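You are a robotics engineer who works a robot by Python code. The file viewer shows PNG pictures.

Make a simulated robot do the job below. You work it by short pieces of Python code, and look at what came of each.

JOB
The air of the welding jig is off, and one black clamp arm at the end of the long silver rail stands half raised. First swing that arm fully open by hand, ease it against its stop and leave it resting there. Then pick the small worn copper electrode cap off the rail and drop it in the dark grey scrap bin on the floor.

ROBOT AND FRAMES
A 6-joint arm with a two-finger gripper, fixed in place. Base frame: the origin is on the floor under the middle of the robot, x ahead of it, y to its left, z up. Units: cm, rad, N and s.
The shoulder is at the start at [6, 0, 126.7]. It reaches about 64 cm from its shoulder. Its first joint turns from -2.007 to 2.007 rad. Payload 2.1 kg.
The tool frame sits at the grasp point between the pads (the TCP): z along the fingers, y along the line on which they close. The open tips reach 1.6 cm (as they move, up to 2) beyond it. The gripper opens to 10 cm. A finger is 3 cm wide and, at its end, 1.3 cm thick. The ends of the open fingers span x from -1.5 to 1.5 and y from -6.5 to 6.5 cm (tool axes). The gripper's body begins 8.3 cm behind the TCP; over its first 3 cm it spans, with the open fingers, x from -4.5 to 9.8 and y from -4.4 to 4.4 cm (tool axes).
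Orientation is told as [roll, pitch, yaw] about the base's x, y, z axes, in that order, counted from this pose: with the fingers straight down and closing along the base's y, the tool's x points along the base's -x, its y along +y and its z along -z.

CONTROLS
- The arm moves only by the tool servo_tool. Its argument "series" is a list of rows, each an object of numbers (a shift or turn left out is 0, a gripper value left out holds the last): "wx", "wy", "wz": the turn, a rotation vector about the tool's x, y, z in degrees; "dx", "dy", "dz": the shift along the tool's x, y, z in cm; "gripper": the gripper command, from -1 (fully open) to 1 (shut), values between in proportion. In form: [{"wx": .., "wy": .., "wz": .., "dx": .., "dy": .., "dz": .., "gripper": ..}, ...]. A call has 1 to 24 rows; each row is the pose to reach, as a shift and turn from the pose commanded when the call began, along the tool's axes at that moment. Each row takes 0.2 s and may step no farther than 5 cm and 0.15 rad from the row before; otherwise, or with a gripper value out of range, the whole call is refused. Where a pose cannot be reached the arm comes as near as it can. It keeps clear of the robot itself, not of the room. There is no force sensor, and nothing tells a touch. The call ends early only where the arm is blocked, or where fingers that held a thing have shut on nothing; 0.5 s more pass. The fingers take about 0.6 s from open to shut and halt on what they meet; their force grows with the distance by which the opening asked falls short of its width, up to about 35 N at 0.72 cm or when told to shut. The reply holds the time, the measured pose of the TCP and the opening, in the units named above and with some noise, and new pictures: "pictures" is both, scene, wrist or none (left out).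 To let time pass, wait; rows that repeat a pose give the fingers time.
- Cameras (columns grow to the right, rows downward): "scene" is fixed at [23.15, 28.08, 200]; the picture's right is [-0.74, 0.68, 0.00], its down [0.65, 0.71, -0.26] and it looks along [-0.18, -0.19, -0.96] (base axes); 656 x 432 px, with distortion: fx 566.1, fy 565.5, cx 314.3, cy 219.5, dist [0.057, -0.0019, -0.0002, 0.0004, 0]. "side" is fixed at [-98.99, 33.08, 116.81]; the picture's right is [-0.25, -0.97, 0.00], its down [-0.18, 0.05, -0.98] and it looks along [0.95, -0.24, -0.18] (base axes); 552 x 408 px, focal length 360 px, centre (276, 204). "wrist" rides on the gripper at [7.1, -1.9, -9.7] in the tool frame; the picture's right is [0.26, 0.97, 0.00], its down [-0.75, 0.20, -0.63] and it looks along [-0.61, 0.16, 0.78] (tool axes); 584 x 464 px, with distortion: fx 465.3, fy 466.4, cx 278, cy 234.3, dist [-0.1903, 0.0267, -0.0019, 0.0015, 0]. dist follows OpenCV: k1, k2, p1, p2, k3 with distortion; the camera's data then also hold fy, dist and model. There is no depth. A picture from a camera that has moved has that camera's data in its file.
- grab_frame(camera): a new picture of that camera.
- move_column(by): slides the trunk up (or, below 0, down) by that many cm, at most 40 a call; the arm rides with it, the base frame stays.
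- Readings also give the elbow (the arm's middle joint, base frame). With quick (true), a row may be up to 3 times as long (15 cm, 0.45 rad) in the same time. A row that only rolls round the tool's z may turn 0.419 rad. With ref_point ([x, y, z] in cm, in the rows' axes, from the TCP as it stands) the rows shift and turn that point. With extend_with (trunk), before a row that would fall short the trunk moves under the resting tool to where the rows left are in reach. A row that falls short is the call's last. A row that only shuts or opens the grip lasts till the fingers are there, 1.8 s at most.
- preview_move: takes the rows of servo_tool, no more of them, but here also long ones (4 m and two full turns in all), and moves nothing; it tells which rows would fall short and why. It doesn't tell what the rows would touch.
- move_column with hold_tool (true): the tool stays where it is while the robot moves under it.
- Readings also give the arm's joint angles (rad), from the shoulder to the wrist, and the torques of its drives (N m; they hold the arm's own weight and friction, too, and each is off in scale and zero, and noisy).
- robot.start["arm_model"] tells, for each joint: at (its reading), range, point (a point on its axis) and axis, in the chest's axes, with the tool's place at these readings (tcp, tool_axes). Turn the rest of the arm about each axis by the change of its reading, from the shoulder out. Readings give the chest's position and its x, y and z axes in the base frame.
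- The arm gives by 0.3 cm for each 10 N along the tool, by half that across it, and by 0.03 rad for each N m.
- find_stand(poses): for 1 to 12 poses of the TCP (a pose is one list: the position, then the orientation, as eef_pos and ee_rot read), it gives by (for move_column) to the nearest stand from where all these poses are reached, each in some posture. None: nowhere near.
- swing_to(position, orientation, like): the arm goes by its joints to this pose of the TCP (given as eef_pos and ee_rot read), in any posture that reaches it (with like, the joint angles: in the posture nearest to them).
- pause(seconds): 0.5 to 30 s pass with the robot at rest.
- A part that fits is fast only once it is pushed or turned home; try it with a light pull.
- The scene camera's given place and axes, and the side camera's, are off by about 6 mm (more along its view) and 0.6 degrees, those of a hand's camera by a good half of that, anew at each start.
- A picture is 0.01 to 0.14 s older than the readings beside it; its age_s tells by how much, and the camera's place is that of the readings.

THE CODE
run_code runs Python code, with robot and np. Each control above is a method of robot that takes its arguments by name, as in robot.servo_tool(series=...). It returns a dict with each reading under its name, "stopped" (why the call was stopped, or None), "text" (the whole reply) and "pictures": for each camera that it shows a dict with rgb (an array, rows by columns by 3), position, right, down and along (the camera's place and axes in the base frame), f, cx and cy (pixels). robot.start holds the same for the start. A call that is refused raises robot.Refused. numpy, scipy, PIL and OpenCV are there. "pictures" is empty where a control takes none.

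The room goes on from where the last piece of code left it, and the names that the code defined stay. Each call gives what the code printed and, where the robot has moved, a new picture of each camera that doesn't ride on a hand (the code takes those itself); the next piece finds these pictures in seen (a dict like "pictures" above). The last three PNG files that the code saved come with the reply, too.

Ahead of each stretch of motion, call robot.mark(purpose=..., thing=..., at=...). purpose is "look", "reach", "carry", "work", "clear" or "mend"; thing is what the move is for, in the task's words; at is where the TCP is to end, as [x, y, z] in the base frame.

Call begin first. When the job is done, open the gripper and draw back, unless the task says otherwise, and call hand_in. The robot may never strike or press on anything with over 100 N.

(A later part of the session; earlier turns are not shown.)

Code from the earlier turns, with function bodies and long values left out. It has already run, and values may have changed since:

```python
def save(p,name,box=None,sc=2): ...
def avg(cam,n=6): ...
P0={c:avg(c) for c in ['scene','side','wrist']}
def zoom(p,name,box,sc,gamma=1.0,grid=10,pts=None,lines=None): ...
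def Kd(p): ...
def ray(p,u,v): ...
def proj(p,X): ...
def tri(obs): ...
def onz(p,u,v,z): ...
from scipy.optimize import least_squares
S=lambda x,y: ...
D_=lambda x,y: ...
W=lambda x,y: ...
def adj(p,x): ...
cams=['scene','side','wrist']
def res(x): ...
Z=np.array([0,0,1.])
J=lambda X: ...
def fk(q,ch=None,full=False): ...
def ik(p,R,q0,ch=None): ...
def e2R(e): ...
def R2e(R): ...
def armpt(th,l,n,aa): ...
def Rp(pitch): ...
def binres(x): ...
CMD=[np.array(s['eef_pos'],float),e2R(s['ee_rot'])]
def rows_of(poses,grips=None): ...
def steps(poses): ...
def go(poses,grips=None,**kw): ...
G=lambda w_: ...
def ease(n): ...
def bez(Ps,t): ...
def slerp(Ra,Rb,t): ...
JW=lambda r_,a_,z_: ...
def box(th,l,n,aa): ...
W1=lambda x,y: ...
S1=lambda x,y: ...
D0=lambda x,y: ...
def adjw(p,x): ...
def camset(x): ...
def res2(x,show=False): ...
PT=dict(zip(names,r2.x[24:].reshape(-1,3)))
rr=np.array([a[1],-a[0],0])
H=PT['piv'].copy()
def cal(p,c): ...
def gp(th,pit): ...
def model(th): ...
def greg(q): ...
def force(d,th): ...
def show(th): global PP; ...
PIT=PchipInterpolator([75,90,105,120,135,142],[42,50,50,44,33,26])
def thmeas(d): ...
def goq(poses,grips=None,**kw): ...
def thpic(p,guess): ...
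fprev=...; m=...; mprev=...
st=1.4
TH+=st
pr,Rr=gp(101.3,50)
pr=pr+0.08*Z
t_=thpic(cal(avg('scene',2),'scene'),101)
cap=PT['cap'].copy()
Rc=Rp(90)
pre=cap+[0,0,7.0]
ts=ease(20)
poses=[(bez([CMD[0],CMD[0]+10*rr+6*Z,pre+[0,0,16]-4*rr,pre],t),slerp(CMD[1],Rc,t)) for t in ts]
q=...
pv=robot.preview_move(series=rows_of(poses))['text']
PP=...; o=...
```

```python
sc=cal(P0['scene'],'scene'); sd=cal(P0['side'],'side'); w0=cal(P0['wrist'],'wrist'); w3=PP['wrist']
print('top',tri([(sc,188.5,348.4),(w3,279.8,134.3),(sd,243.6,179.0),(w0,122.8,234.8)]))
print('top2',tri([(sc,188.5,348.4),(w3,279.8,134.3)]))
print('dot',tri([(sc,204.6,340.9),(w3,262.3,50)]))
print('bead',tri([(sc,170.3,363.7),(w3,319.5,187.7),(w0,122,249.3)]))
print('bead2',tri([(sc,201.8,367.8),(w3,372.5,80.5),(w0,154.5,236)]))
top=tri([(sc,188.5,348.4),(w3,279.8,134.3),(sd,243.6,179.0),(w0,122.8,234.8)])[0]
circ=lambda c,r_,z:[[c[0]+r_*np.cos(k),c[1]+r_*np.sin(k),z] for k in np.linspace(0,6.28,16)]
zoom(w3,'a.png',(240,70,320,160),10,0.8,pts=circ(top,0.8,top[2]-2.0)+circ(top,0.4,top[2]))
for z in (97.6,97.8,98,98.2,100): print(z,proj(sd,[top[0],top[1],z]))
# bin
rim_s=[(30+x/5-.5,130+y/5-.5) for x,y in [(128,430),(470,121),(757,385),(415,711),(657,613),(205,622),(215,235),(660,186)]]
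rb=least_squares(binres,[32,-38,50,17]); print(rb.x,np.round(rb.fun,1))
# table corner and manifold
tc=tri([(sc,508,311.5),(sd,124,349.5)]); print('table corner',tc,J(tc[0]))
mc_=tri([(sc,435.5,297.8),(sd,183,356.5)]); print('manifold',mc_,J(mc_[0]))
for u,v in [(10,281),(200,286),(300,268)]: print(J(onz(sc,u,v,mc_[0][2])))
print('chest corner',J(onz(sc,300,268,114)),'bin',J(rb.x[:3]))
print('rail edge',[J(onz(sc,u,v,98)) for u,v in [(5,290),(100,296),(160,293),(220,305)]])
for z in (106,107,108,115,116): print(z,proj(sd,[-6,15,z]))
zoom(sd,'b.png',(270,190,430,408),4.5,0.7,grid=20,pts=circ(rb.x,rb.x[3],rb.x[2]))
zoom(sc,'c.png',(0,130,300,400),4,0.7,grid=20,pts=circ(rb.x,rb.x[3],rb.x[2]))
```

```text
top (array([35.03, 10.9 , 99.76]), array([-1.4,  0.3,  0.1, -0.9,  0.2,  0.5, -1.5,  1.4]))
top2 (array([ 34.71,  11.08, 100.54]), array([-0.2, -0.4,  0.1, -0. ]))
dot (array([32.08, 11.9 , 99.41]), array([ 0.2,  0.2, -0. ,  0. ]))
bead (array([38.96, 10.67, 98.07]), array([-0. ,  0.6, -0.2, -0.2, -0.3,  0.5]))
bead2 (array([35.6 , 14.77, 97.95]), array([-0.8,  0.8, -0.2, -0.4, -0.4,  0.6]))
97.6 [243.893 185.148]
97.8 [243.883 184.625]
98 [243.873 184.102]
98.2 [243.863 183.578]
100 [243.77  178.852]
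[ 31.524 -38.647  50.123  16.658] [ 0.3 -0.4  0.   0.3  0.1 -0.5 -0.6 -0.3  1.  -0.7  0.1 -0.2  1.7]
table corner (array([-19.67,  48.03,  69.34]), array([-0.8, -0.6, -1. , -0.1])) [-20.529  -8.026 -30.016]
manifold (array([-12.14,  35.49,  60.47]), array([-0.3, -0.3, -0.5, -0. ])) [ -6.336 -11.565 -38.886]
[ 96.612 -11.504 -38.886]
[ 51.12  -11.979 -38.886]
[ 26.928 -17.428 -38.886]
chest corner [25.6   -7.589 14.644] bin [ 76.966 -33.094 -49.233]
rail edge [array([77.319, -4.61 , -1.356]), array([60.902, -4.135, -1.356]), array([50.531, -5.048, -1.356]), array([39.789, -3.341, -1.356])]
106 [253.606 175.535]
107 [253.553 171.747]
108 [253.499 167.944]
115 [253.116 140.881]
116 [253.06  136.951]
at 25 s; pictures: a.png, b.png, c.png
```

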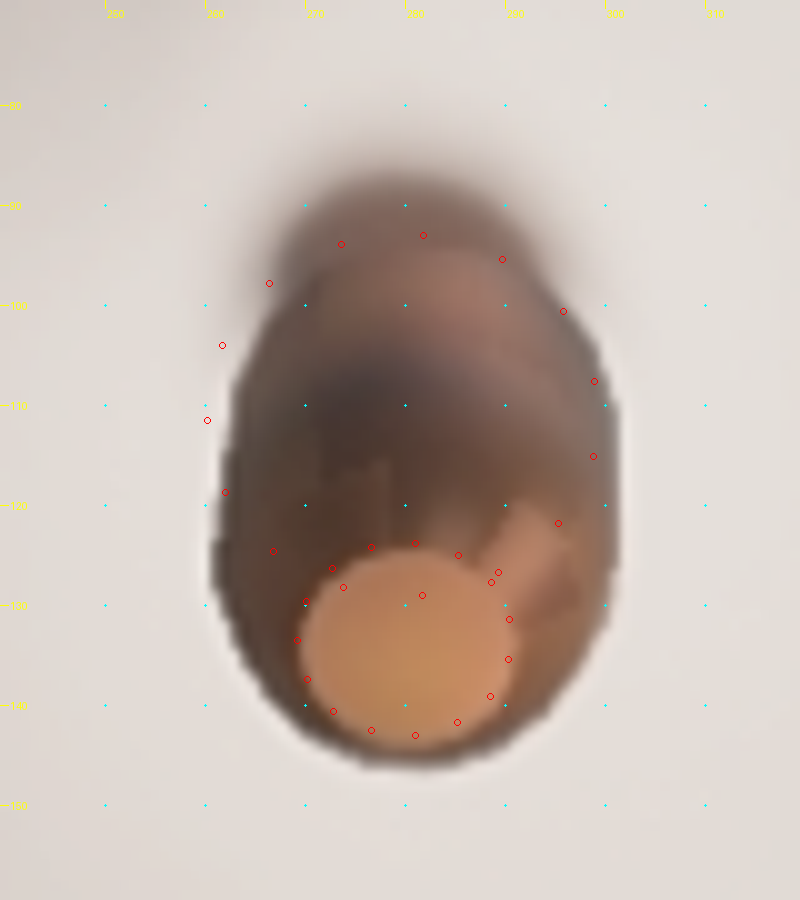

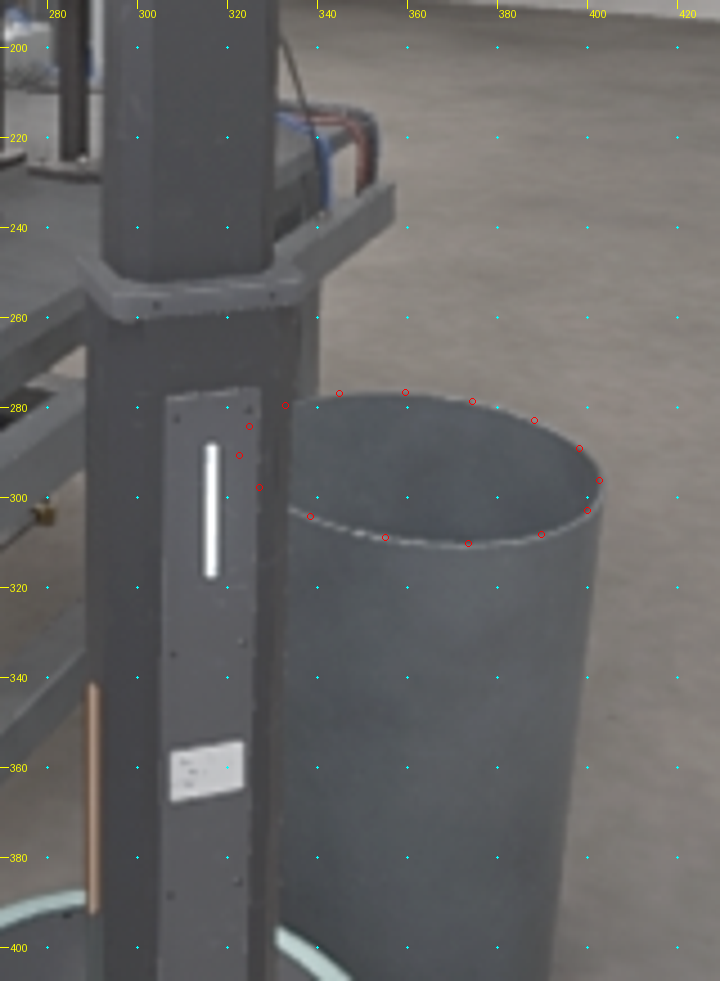

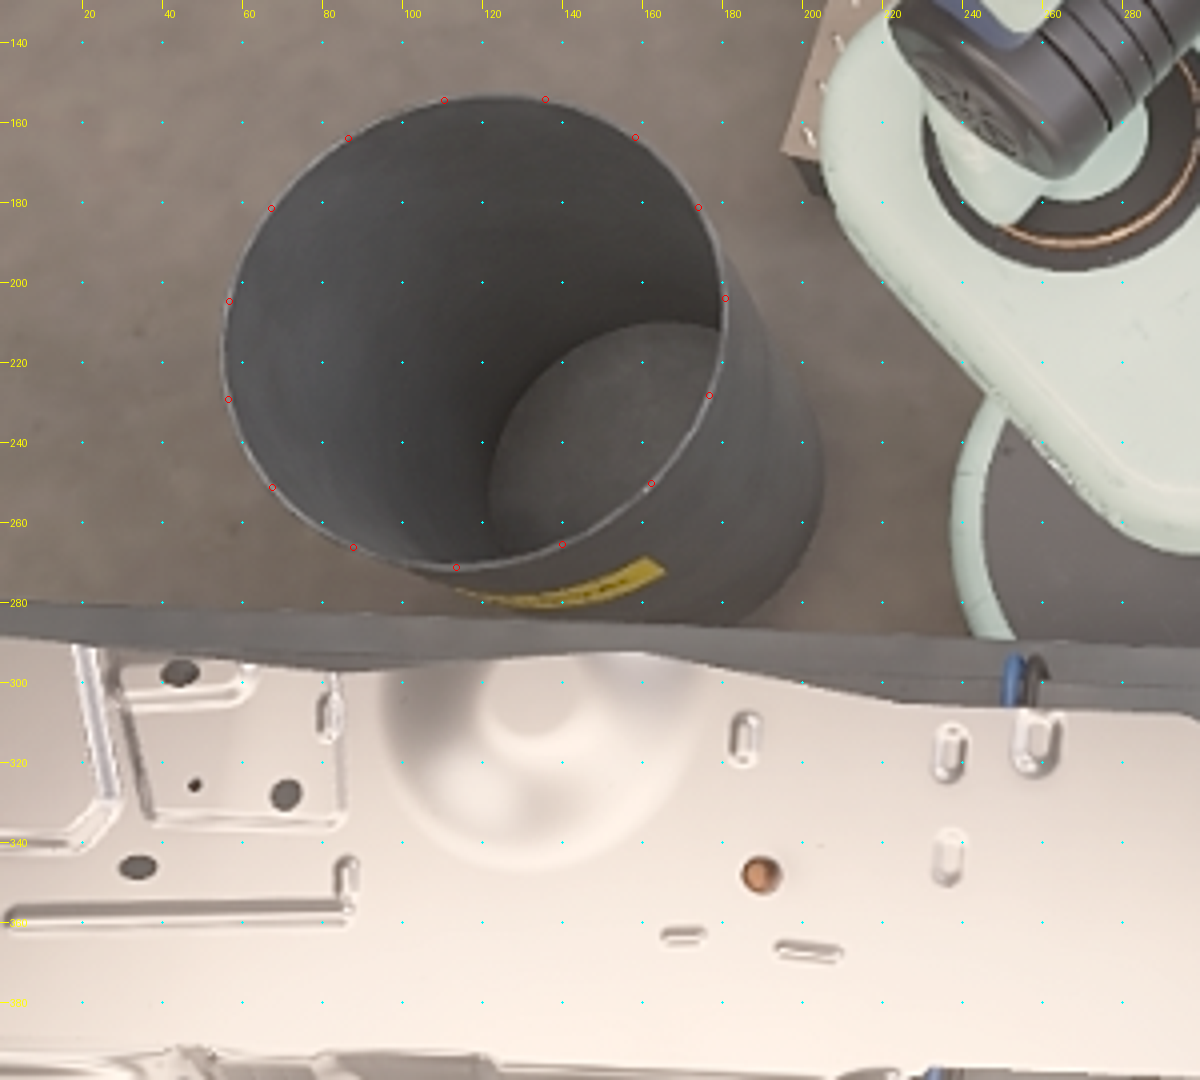

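```python
ct=onz(w3,279.8,134.3,99.95); print(ct)
pc=np.array([ct[0]-0.06,ct[1]+0.02,100.14])
robot.mark(purpose='reach',thing='copper electrode cap',at=pc.round(1).tolist())
ts=ease(7)
poses=[(bez([CMD[0],pc+2.8*Z,pc],t),Rc) for t in ts]+[(pc,Rc)]
o=go(poses,[G(4.6-1.4*t) for t in ts]+[G(1.25)]); force(o,0)
w4=cal(avg('wrist',3),'wrist'); zoom(w4,'c.png',(130,100,450,360),3.5,0.9,grid=20)
zoom(cal(avg('side',3),'side'),'b.png',(215,155,275,205),16,1.0)
```

```text
[34.973 10.924 99.95 ]
clock: 27.1
eef_pos: [34.99, 10.92, 100.19]
ee_rot: [-0.003, -0.001, -0.785]
opening: 1.61
joint angles: [-0.363, 0.873, 0.0, 1.766, -0.003, 0.506, 1.15]
joint torques: [-0.13, -7.04, -0.11, -1.86, 0.03, -0.01, 0.04]
elbow: [23.17, 6.9, 137.98]
joints allow a turn about the tool's z of: [1.745, -4.189]
trunk travel left (down, up): [-90.2, 8.8]
chest position: [0.01, -0.04, 126.71]
chest axes: [[1.0, 0.0, 0.0], [0.0, 1.0, -0.0002], [0.0, 0.0002, 1.0]]
stopped None err tool [-0.071  0.037 -0.05 ] [ 0.003 -0.001 -0.001]
th cmd 0.0 meas -1.44 rad 44.36 a 4.40 | push(n,l,a) [-0.3 -0.3  0.5] M [-0.07  0.1   0.04] tau [-0.13  0.06 -0.05  0.03 -0.01  0.04] open 1.61
at 27 s; pictures: scene, side, c.png, b.png
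```

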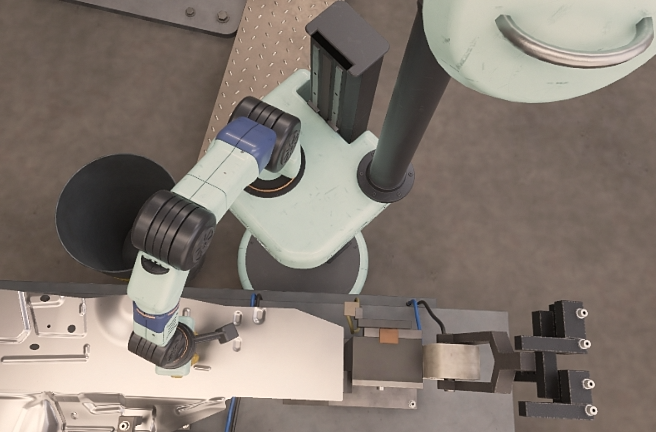

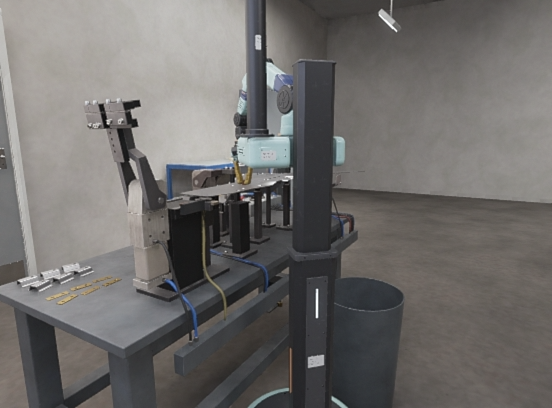

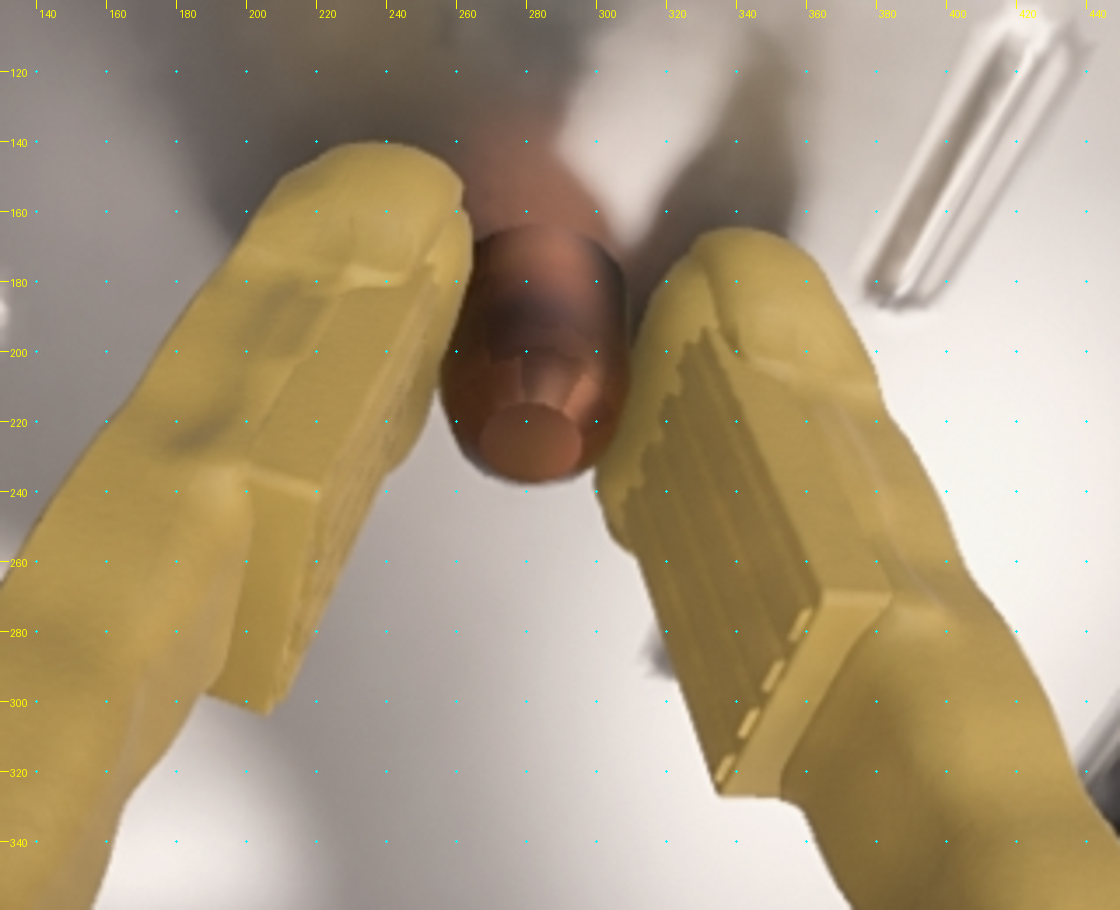

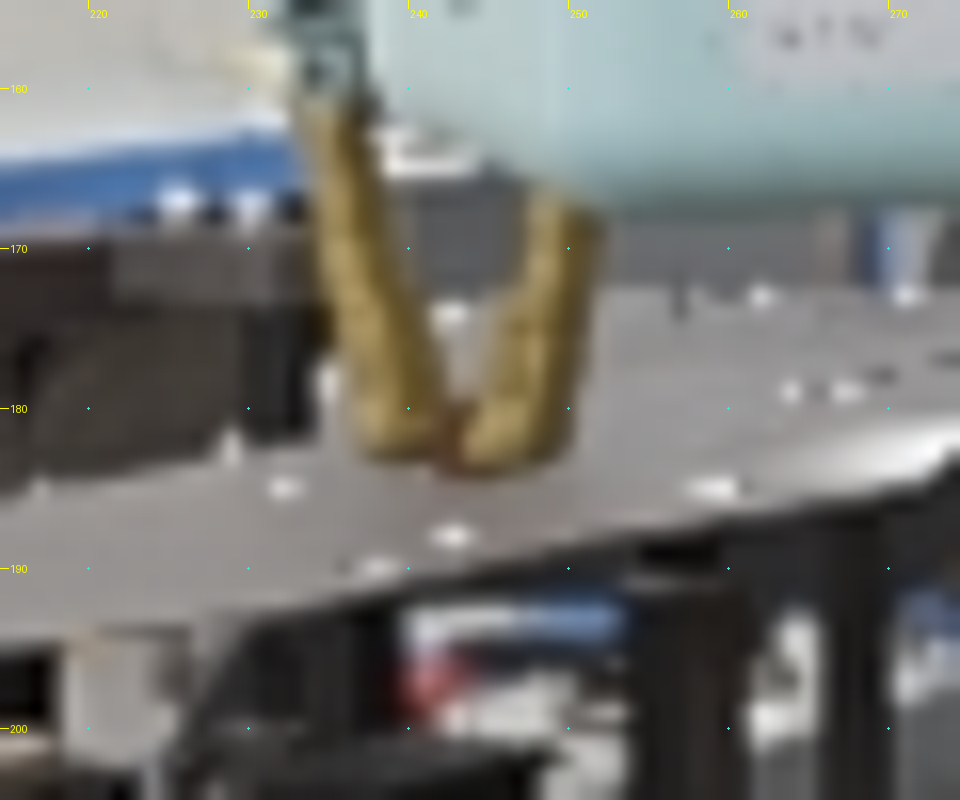

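```python
pb=np.array([30.5,-37.3,91.]); Rb=Rp(111)
ts=ease(22)
poses=[(bez([CMD[0],CMD[0]+[0,0,10],[42,-24,110],pb],t),slerp(CMD[1],Rb,t*t)) for t in ts]
q=np.array(o['joint angles'])
for p,R in poses:
    q,e=ik(p,R,q); print(J(p),q,round(e,2))
print(steps(poses)); pv=robot.preview_move(series=rows_of(poses))['text']; print(pv)
if pv.startswith('every row') and steps(poses)[0]<5:
    robot.mark(purpose='carry',thing='copper electrode cap',at=[30.5,-37.3,63.0])
    o=go(poses)
    w5=cal(avg('wrist',3),'wrist'); zoom(w5,'c.png',(0,0,584,464),2,0.7,grid=20)
```

```text
[44.292  4.359  0.963] [-0.359  0.864  0.     1.776 -0.     0.501  1.145] 0.0
[44.336  4.33   1.466] [-0.357  0.846  0.     1.782 -0.001  0.514  1.143] 0.0
[44.51   4.212  2.226] [-0.351  0.817  0.     1.79  -0.002  0.533  1.138] 0.0
[44.927  3.927  3.161] [-0.336  0.782  0.     1.802 -0.005  0.556  1.126] 0.0
[45.698  3.39   4.182] [-0.308  0.742  0.     1.818 -0.011  0.579  1.102] 0.0
[46.907  2.525  5.194] [-0.263  0.701  0.     1.836 -0.019  0.599  1.065] 0.0
[48.598  1.278  6.101] [-0.199  0.662  0.     1.853 -0.031  0.615  1.01 ] 0.0
[50.763 -0.381  6.815] [-0.115  0.632  0.     1.866 -0.045  0.623  0.937] 0.0
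[53.346 -2.451  7.258] [-0.013  0.616  0.     1.87  -0.06   0.622  0.847] 0.0
[56.241 -4.902  7.364] [ 0.103  0.619  0.     1.859 -0.075  0.612  0.743] 0.0
[59.31  -7.676  7.089] [ 0.228  0.644  0.     1.828 -0.087  0.593  0.628] 0.0
[ 62.398 -10.694   6.412] [ 0.353  0.693  0.     1.778 -0.093  0.565  0.508] 0.0
[ 65.345 -13.858   5.338] [ 0.472  0.762  0.     1.708 -0.09   0.532  0.387] 0.0
[ 68.01  -17.065   3.9  ] [ 0.583  0.848  0.     1.623 -0.076  0.495  0.266] 0.0
[ 70.284 -20.206   2.163] [ 0.682  0.946  0.     1.528 -0.05   0.457  0.146] 0.0
[ 72.1   -23.179   0.217] [ 0.769  1.05   0.     1.426 -0.01   0.421  0.025] 0.0
[ 73.443 -25.887  -1.82 ] [ 0.845  1.155  0.     1.323  0.043  0.388 -0.096] 0.0
[ 74.346 -28.247  -3.813] [ 0.909  1.256  0.     1.221  0.104  0.362 -0.215] 0.0
[ 74.884 -30.184  -5.61 ] [ 0.961  1.348  0.     1.127  0.168  0.345 -0.324] 0.0
[ 75.155 -31.638  -7.059] [ 1.     1.424  0.     1.045  0.222  0.337 -0.412] 0.0
[ 75.264 -32.55   -8.016] [ 1.025  1.476  0.     0.988  0.259  0.335 -0.469] 0.0
[ 75.29  -32.866  -8.356] [ 1.034  1.494  0.     0.967  0.271  0.335 -0.489] 0.0
(np.float64(4.45571256953978), 0.03281029905683316)
every row is in reach
clock: 32.0
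eef_pos: [30.51, -37.46, 91.06]
ee_rot: [0.001, -0.367, -0.785]
opening: 1.61
joint angles: [1.037, 1.494, 0.0, 0.963, 0.272, 0.34, -0.49]
joint torques: [-0.6, -8.82, -0.17, -3.05, 0.02, -0.34, 0.03]
elbow: [17.4, -18.9, 125.55]
joints allow a turn about the tool's z of: [3.491, -2.443]
trunk travel left (down, up): [-90.2, 8.8]
chest position: [0.01, -0.07, 126.71]
chest axes: [[1.0, 0.0, 0.0], [0.0, 1.0, 0.0], [0.0, 0.0, 1.0]]
stopped None err tool [-0.134 -0.106 -0.013] [-0.001 -0.    -0.001]
at 32 s; pictures: scene, side, c.png
```

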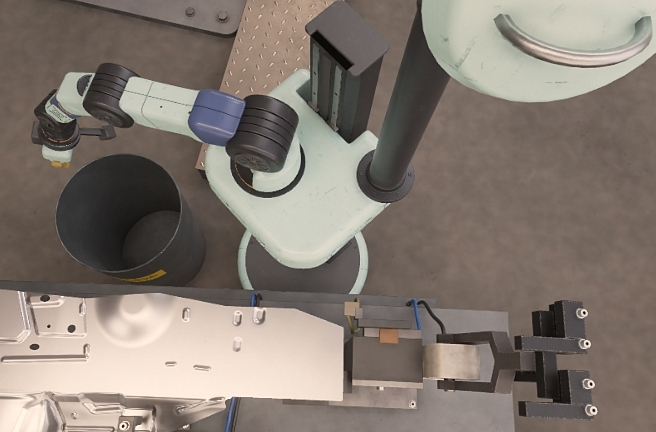

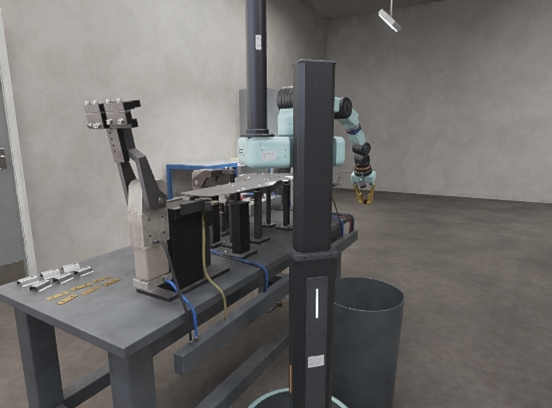

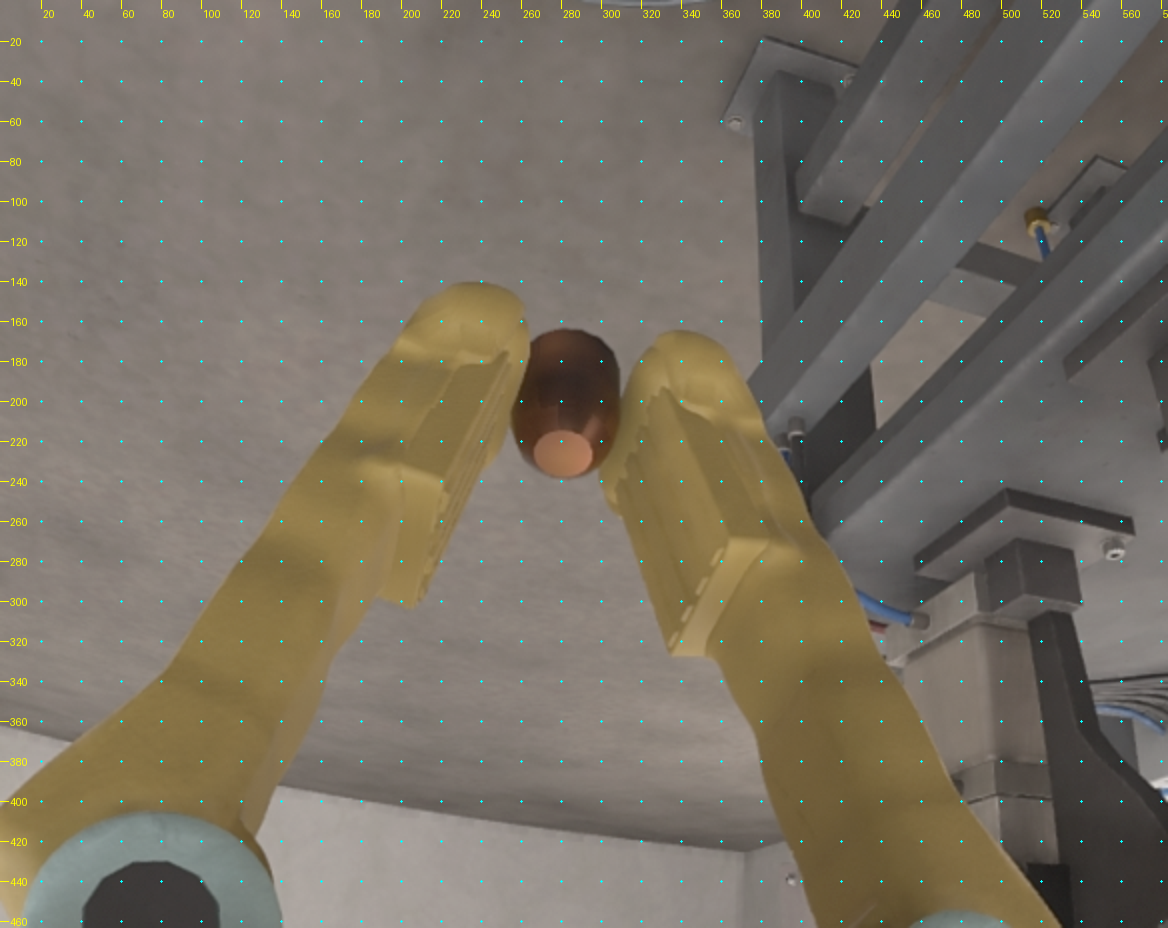

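```python
robot.mark(purpose='carry',thing='copper electrode cap',at=[30.5,-37.4,63.0])
o=robot.move_column(by=-28); print(o['text'])
CMD[0]=np.array(o['eef_pos'],float)
d=np.linalg.norm(CMD[0][:2]-rb.x[:2]); print('off bin centre',d)
before=cal(avg('scene',4),'scene')
if not o['stopped'] and d<5 and o['opening']>1.45:
    robot.mark(purpose='clear',thing='copper electrode cap',at=CMD[0].round(1).tolist())
    o=go([tuple(CMD)],[G(7)])
after=cal(avg('scene',4),'scene')
zoom(before,'a.png',(60,150,220,290),6,0.55,grid=20)
zoom(after,'b.png',(60,150,220,290),6,0.55,grid=20,pts=[[30.8,-37.7,1]])
zoom(cal(avg('wrist',3),'wrist'),'c.png',(0,0,584,464),2,0.7,grid=20)
```

```text
clock: 35.9
eef_pos: [30.54, -37.52, 63.01]
ee_rot: [0.001, -0.367, -0.785]
opening: 1.61
joint angles: [1.035, 1.496, 0.0, 0.958, 0.267, 0.344, -0.485]
joint torques: [-0.03, -8.67, -0.18, -3.05, 0.13, -0.44, -0.05]
elbow: [17.41, -18.8, 97.18]
trunk travel left (down, up): [-62.2, 36.8]
chest position: [-0.03, 0.02, 98.66]
chest axes: [[1.0, 0.0, 0.0], [0.0, 1.0, 0.0002], [0.0, -0.0002, 1.0]]
off bin centre 1.4958967944165416
clock: 37.2
eef_pos: [30.55, -37.52, 62.96]
ee_rot: [0.001, -0.367, -0.785]
opening: 7.01
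joint angles: [1.035, 1.499, 0.0, 0.953, 0.267, 0.344, -0.483]
joint torques: [0.04, -8.67, -0.14, -2.72, 0.1, -0.39, 0.01]
elbow: [17.41, -18.8, 97.18]
joints allow a turn about the tool's z of: [3.491, -2.443]
trunk travel left (down, up): [-62.2, 36.8]
chest position: [-0.03, 0.04, 98.66]
chest axes: [[1.0, 0.0, 0.0], [0.0, 1.0, 0.0], [0.0, 0.0, 1.0]]
stopped None err tool [0.011 0.007 0.049] [-0.001 -0.    -0.001]
at 37 s; pictures: scene, side, a.png, b.png, c.png
```

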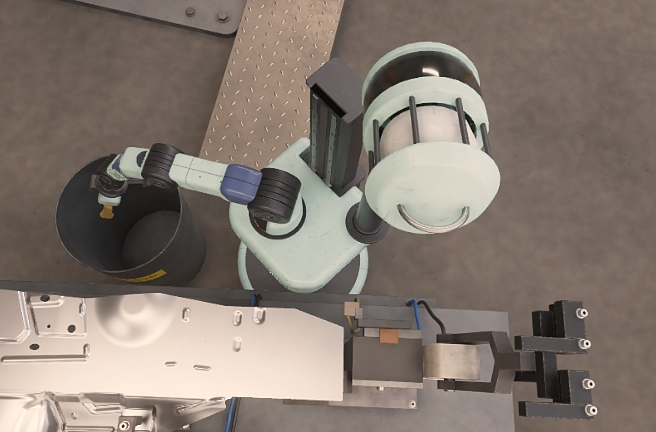

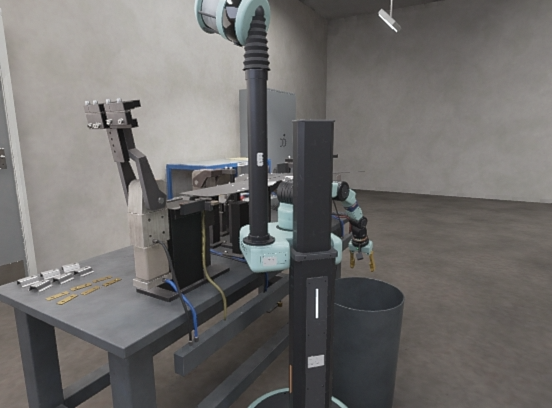

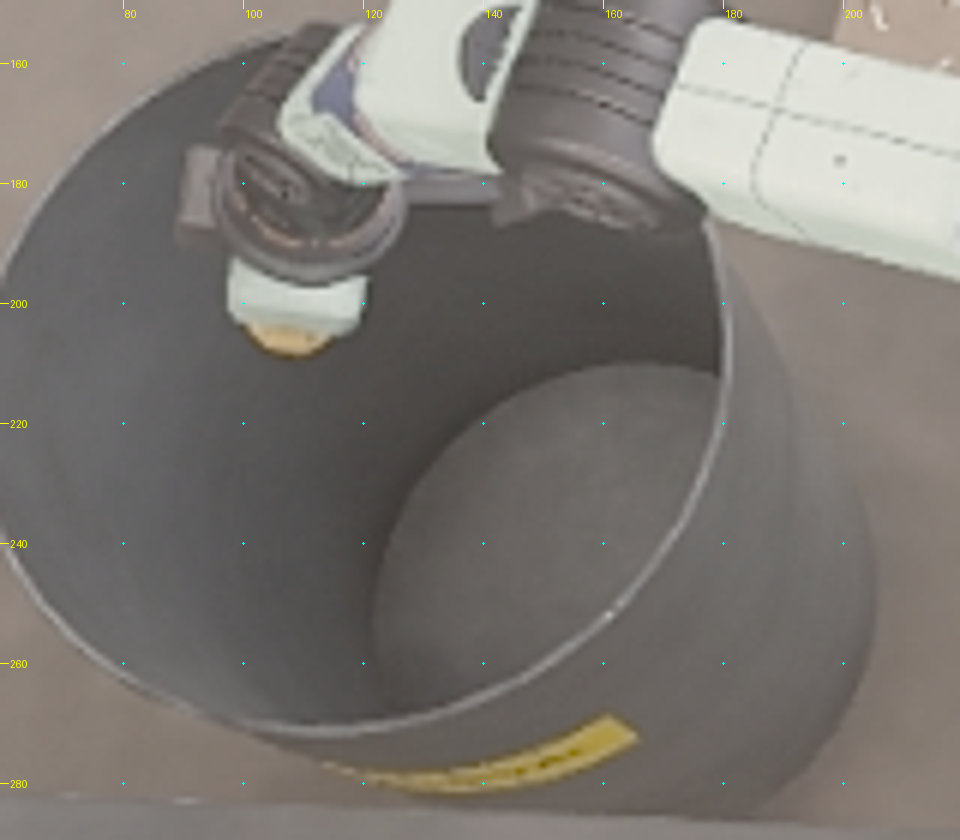

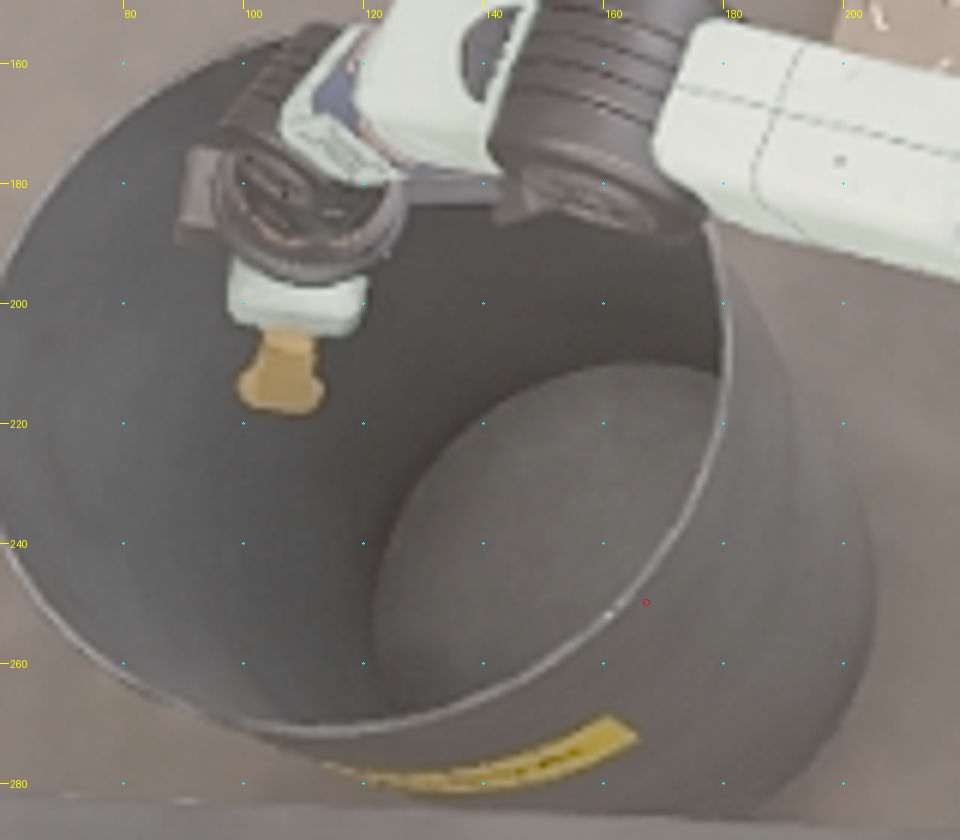

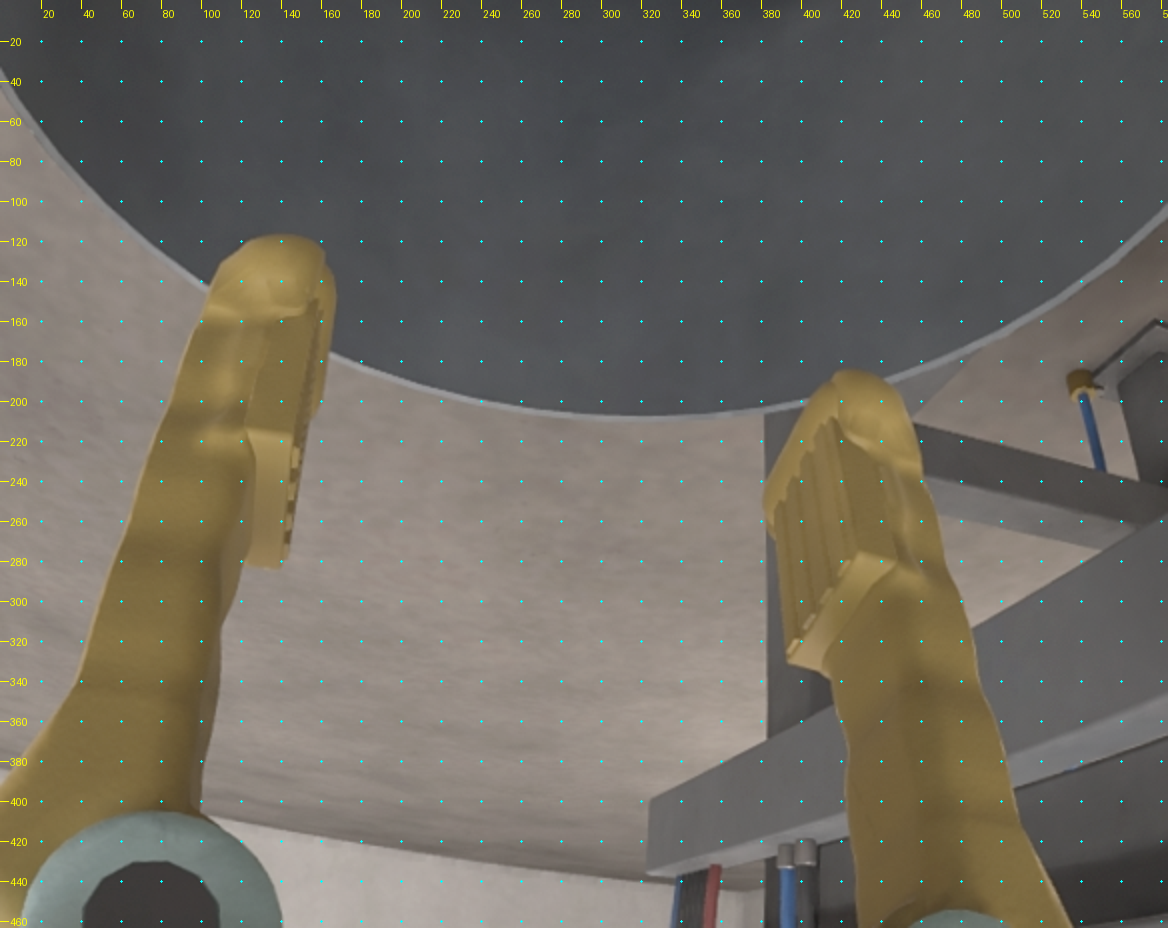

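```python
pe=JW(64,-30.5,82-H[2]); Re=Rp(80)
ts=ease(10)
poses=[(bez([CMD[0],CMD[0]+9*Z-3*rr,pe],t),slerp(CMD[1],Re,t)) for t in ts]
pv=robot.preview_move(series=rows_of(poses))['text']; print(pv,steps(poses))
if pv.startswith('every row'):
    robot.mark(purpose='clear',thing='dark grey scrap bin',at=pe.round(1).tolist())
    o=go(poses,[G(7+3*t) for t in ts])
w6=cal(avg('wrist',4),'wrist'); zoom(w6,'c.png',(0,0,584,464),2,0.6,grid=20,pts=circ(rb.x,15,1))
sf=cal(avg('scene',4),'scene'); print(thpic(sf,101)); save(sf,'a.png')
```

```text
every row is in reach (np.float64(3.3920668533714062), 0.08007570608149991)
clock: 39.8
eef_pos: [24.16, -27.51, 82.14]
ee_rot: [0.002, 0.173, -0.786]
opening: 9.98
joint angles: [0.967, 0.815, 0.0, 1.29, -0.031, 1.21, -0.166]
joint torques: [-0.17, -7.32, -0.14, -2.73, 0.03, 0.28, -0.01]
elbow: [15.99, -14.67, 111.29]
joints allow a turn about the tool's z of: [3.142, -2.793]
trunk travel left (down, up): [-62.2, 36.8]
chest position: [-0.04, 0.03, 98.66]
chest axes: [[1.0, 0.0, 0.0001], [0.0, 1.0, 0.0], [-0.0001, 0.0, 1.0]]
stopped None err tool [ 0.139  0.071 -0.118] [-0.002 -0.002  0.   ]
(np.float64(99.9), 749)
at 40 s; pictures: scene, side, c.png, a.png
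```

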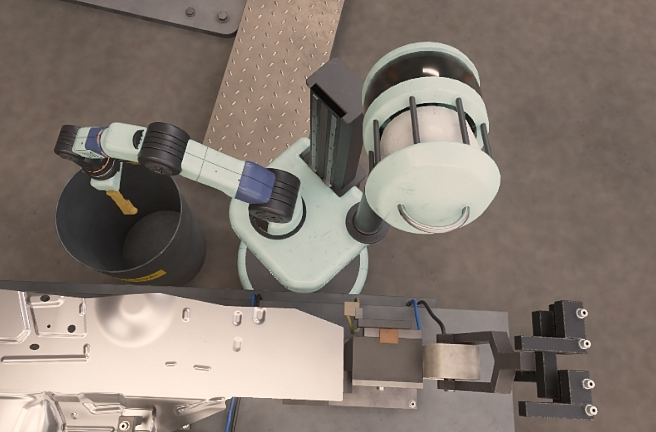

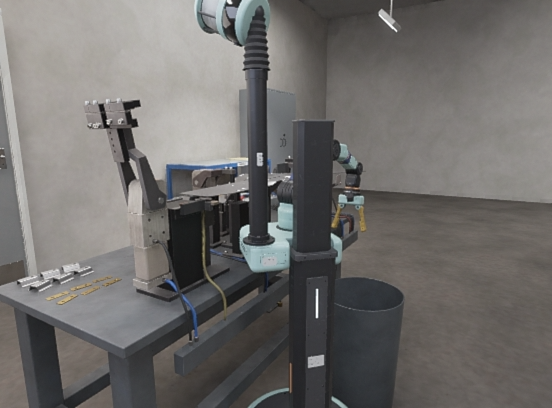

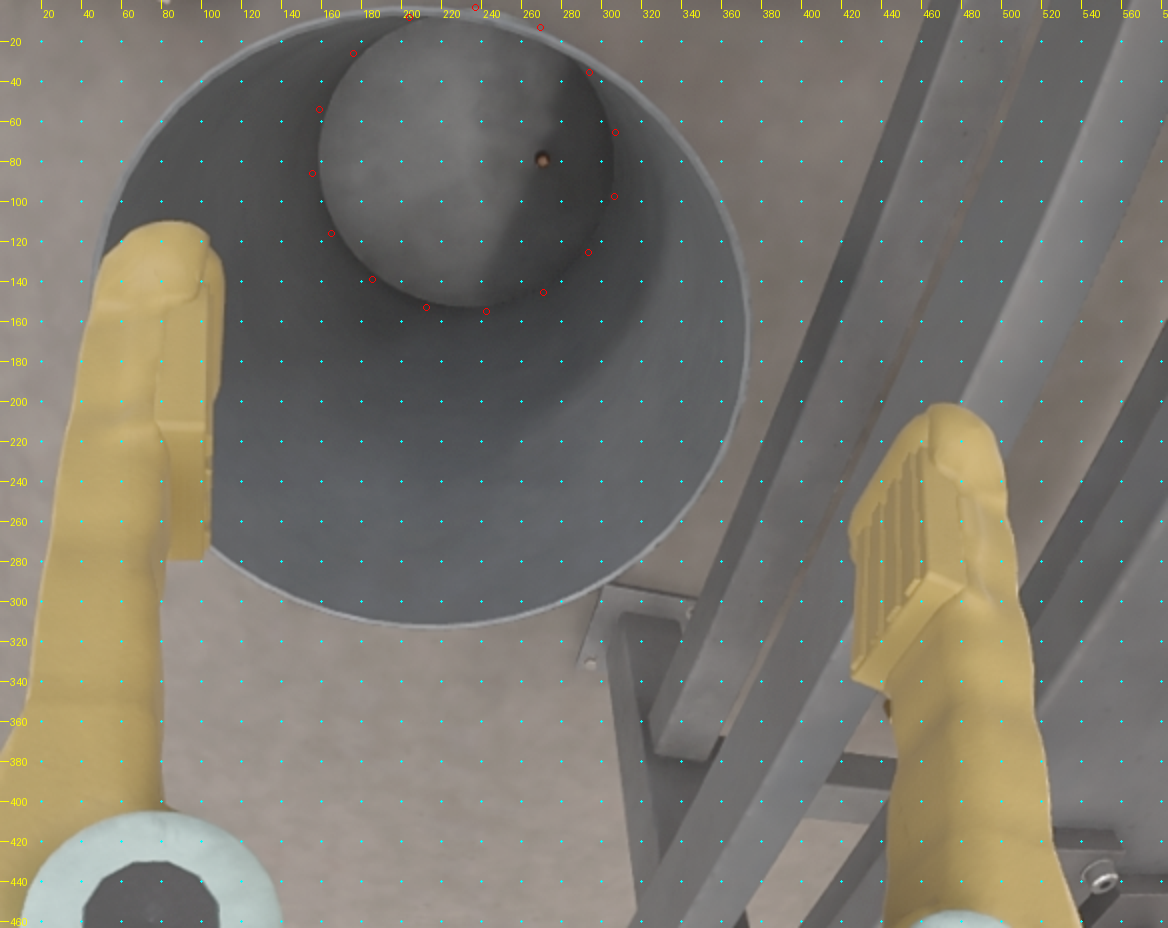

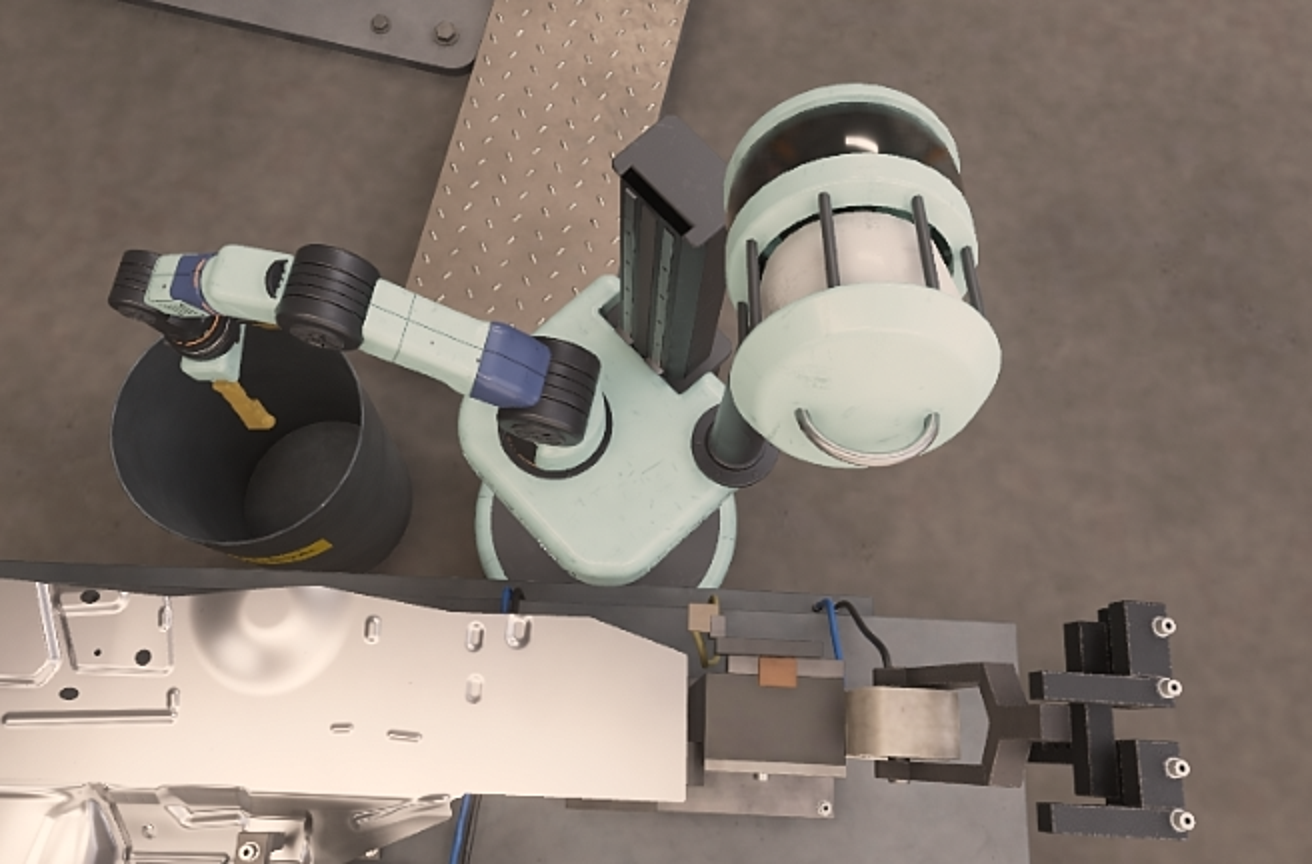

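Request:
hand_in()

```text
Handed in.
```

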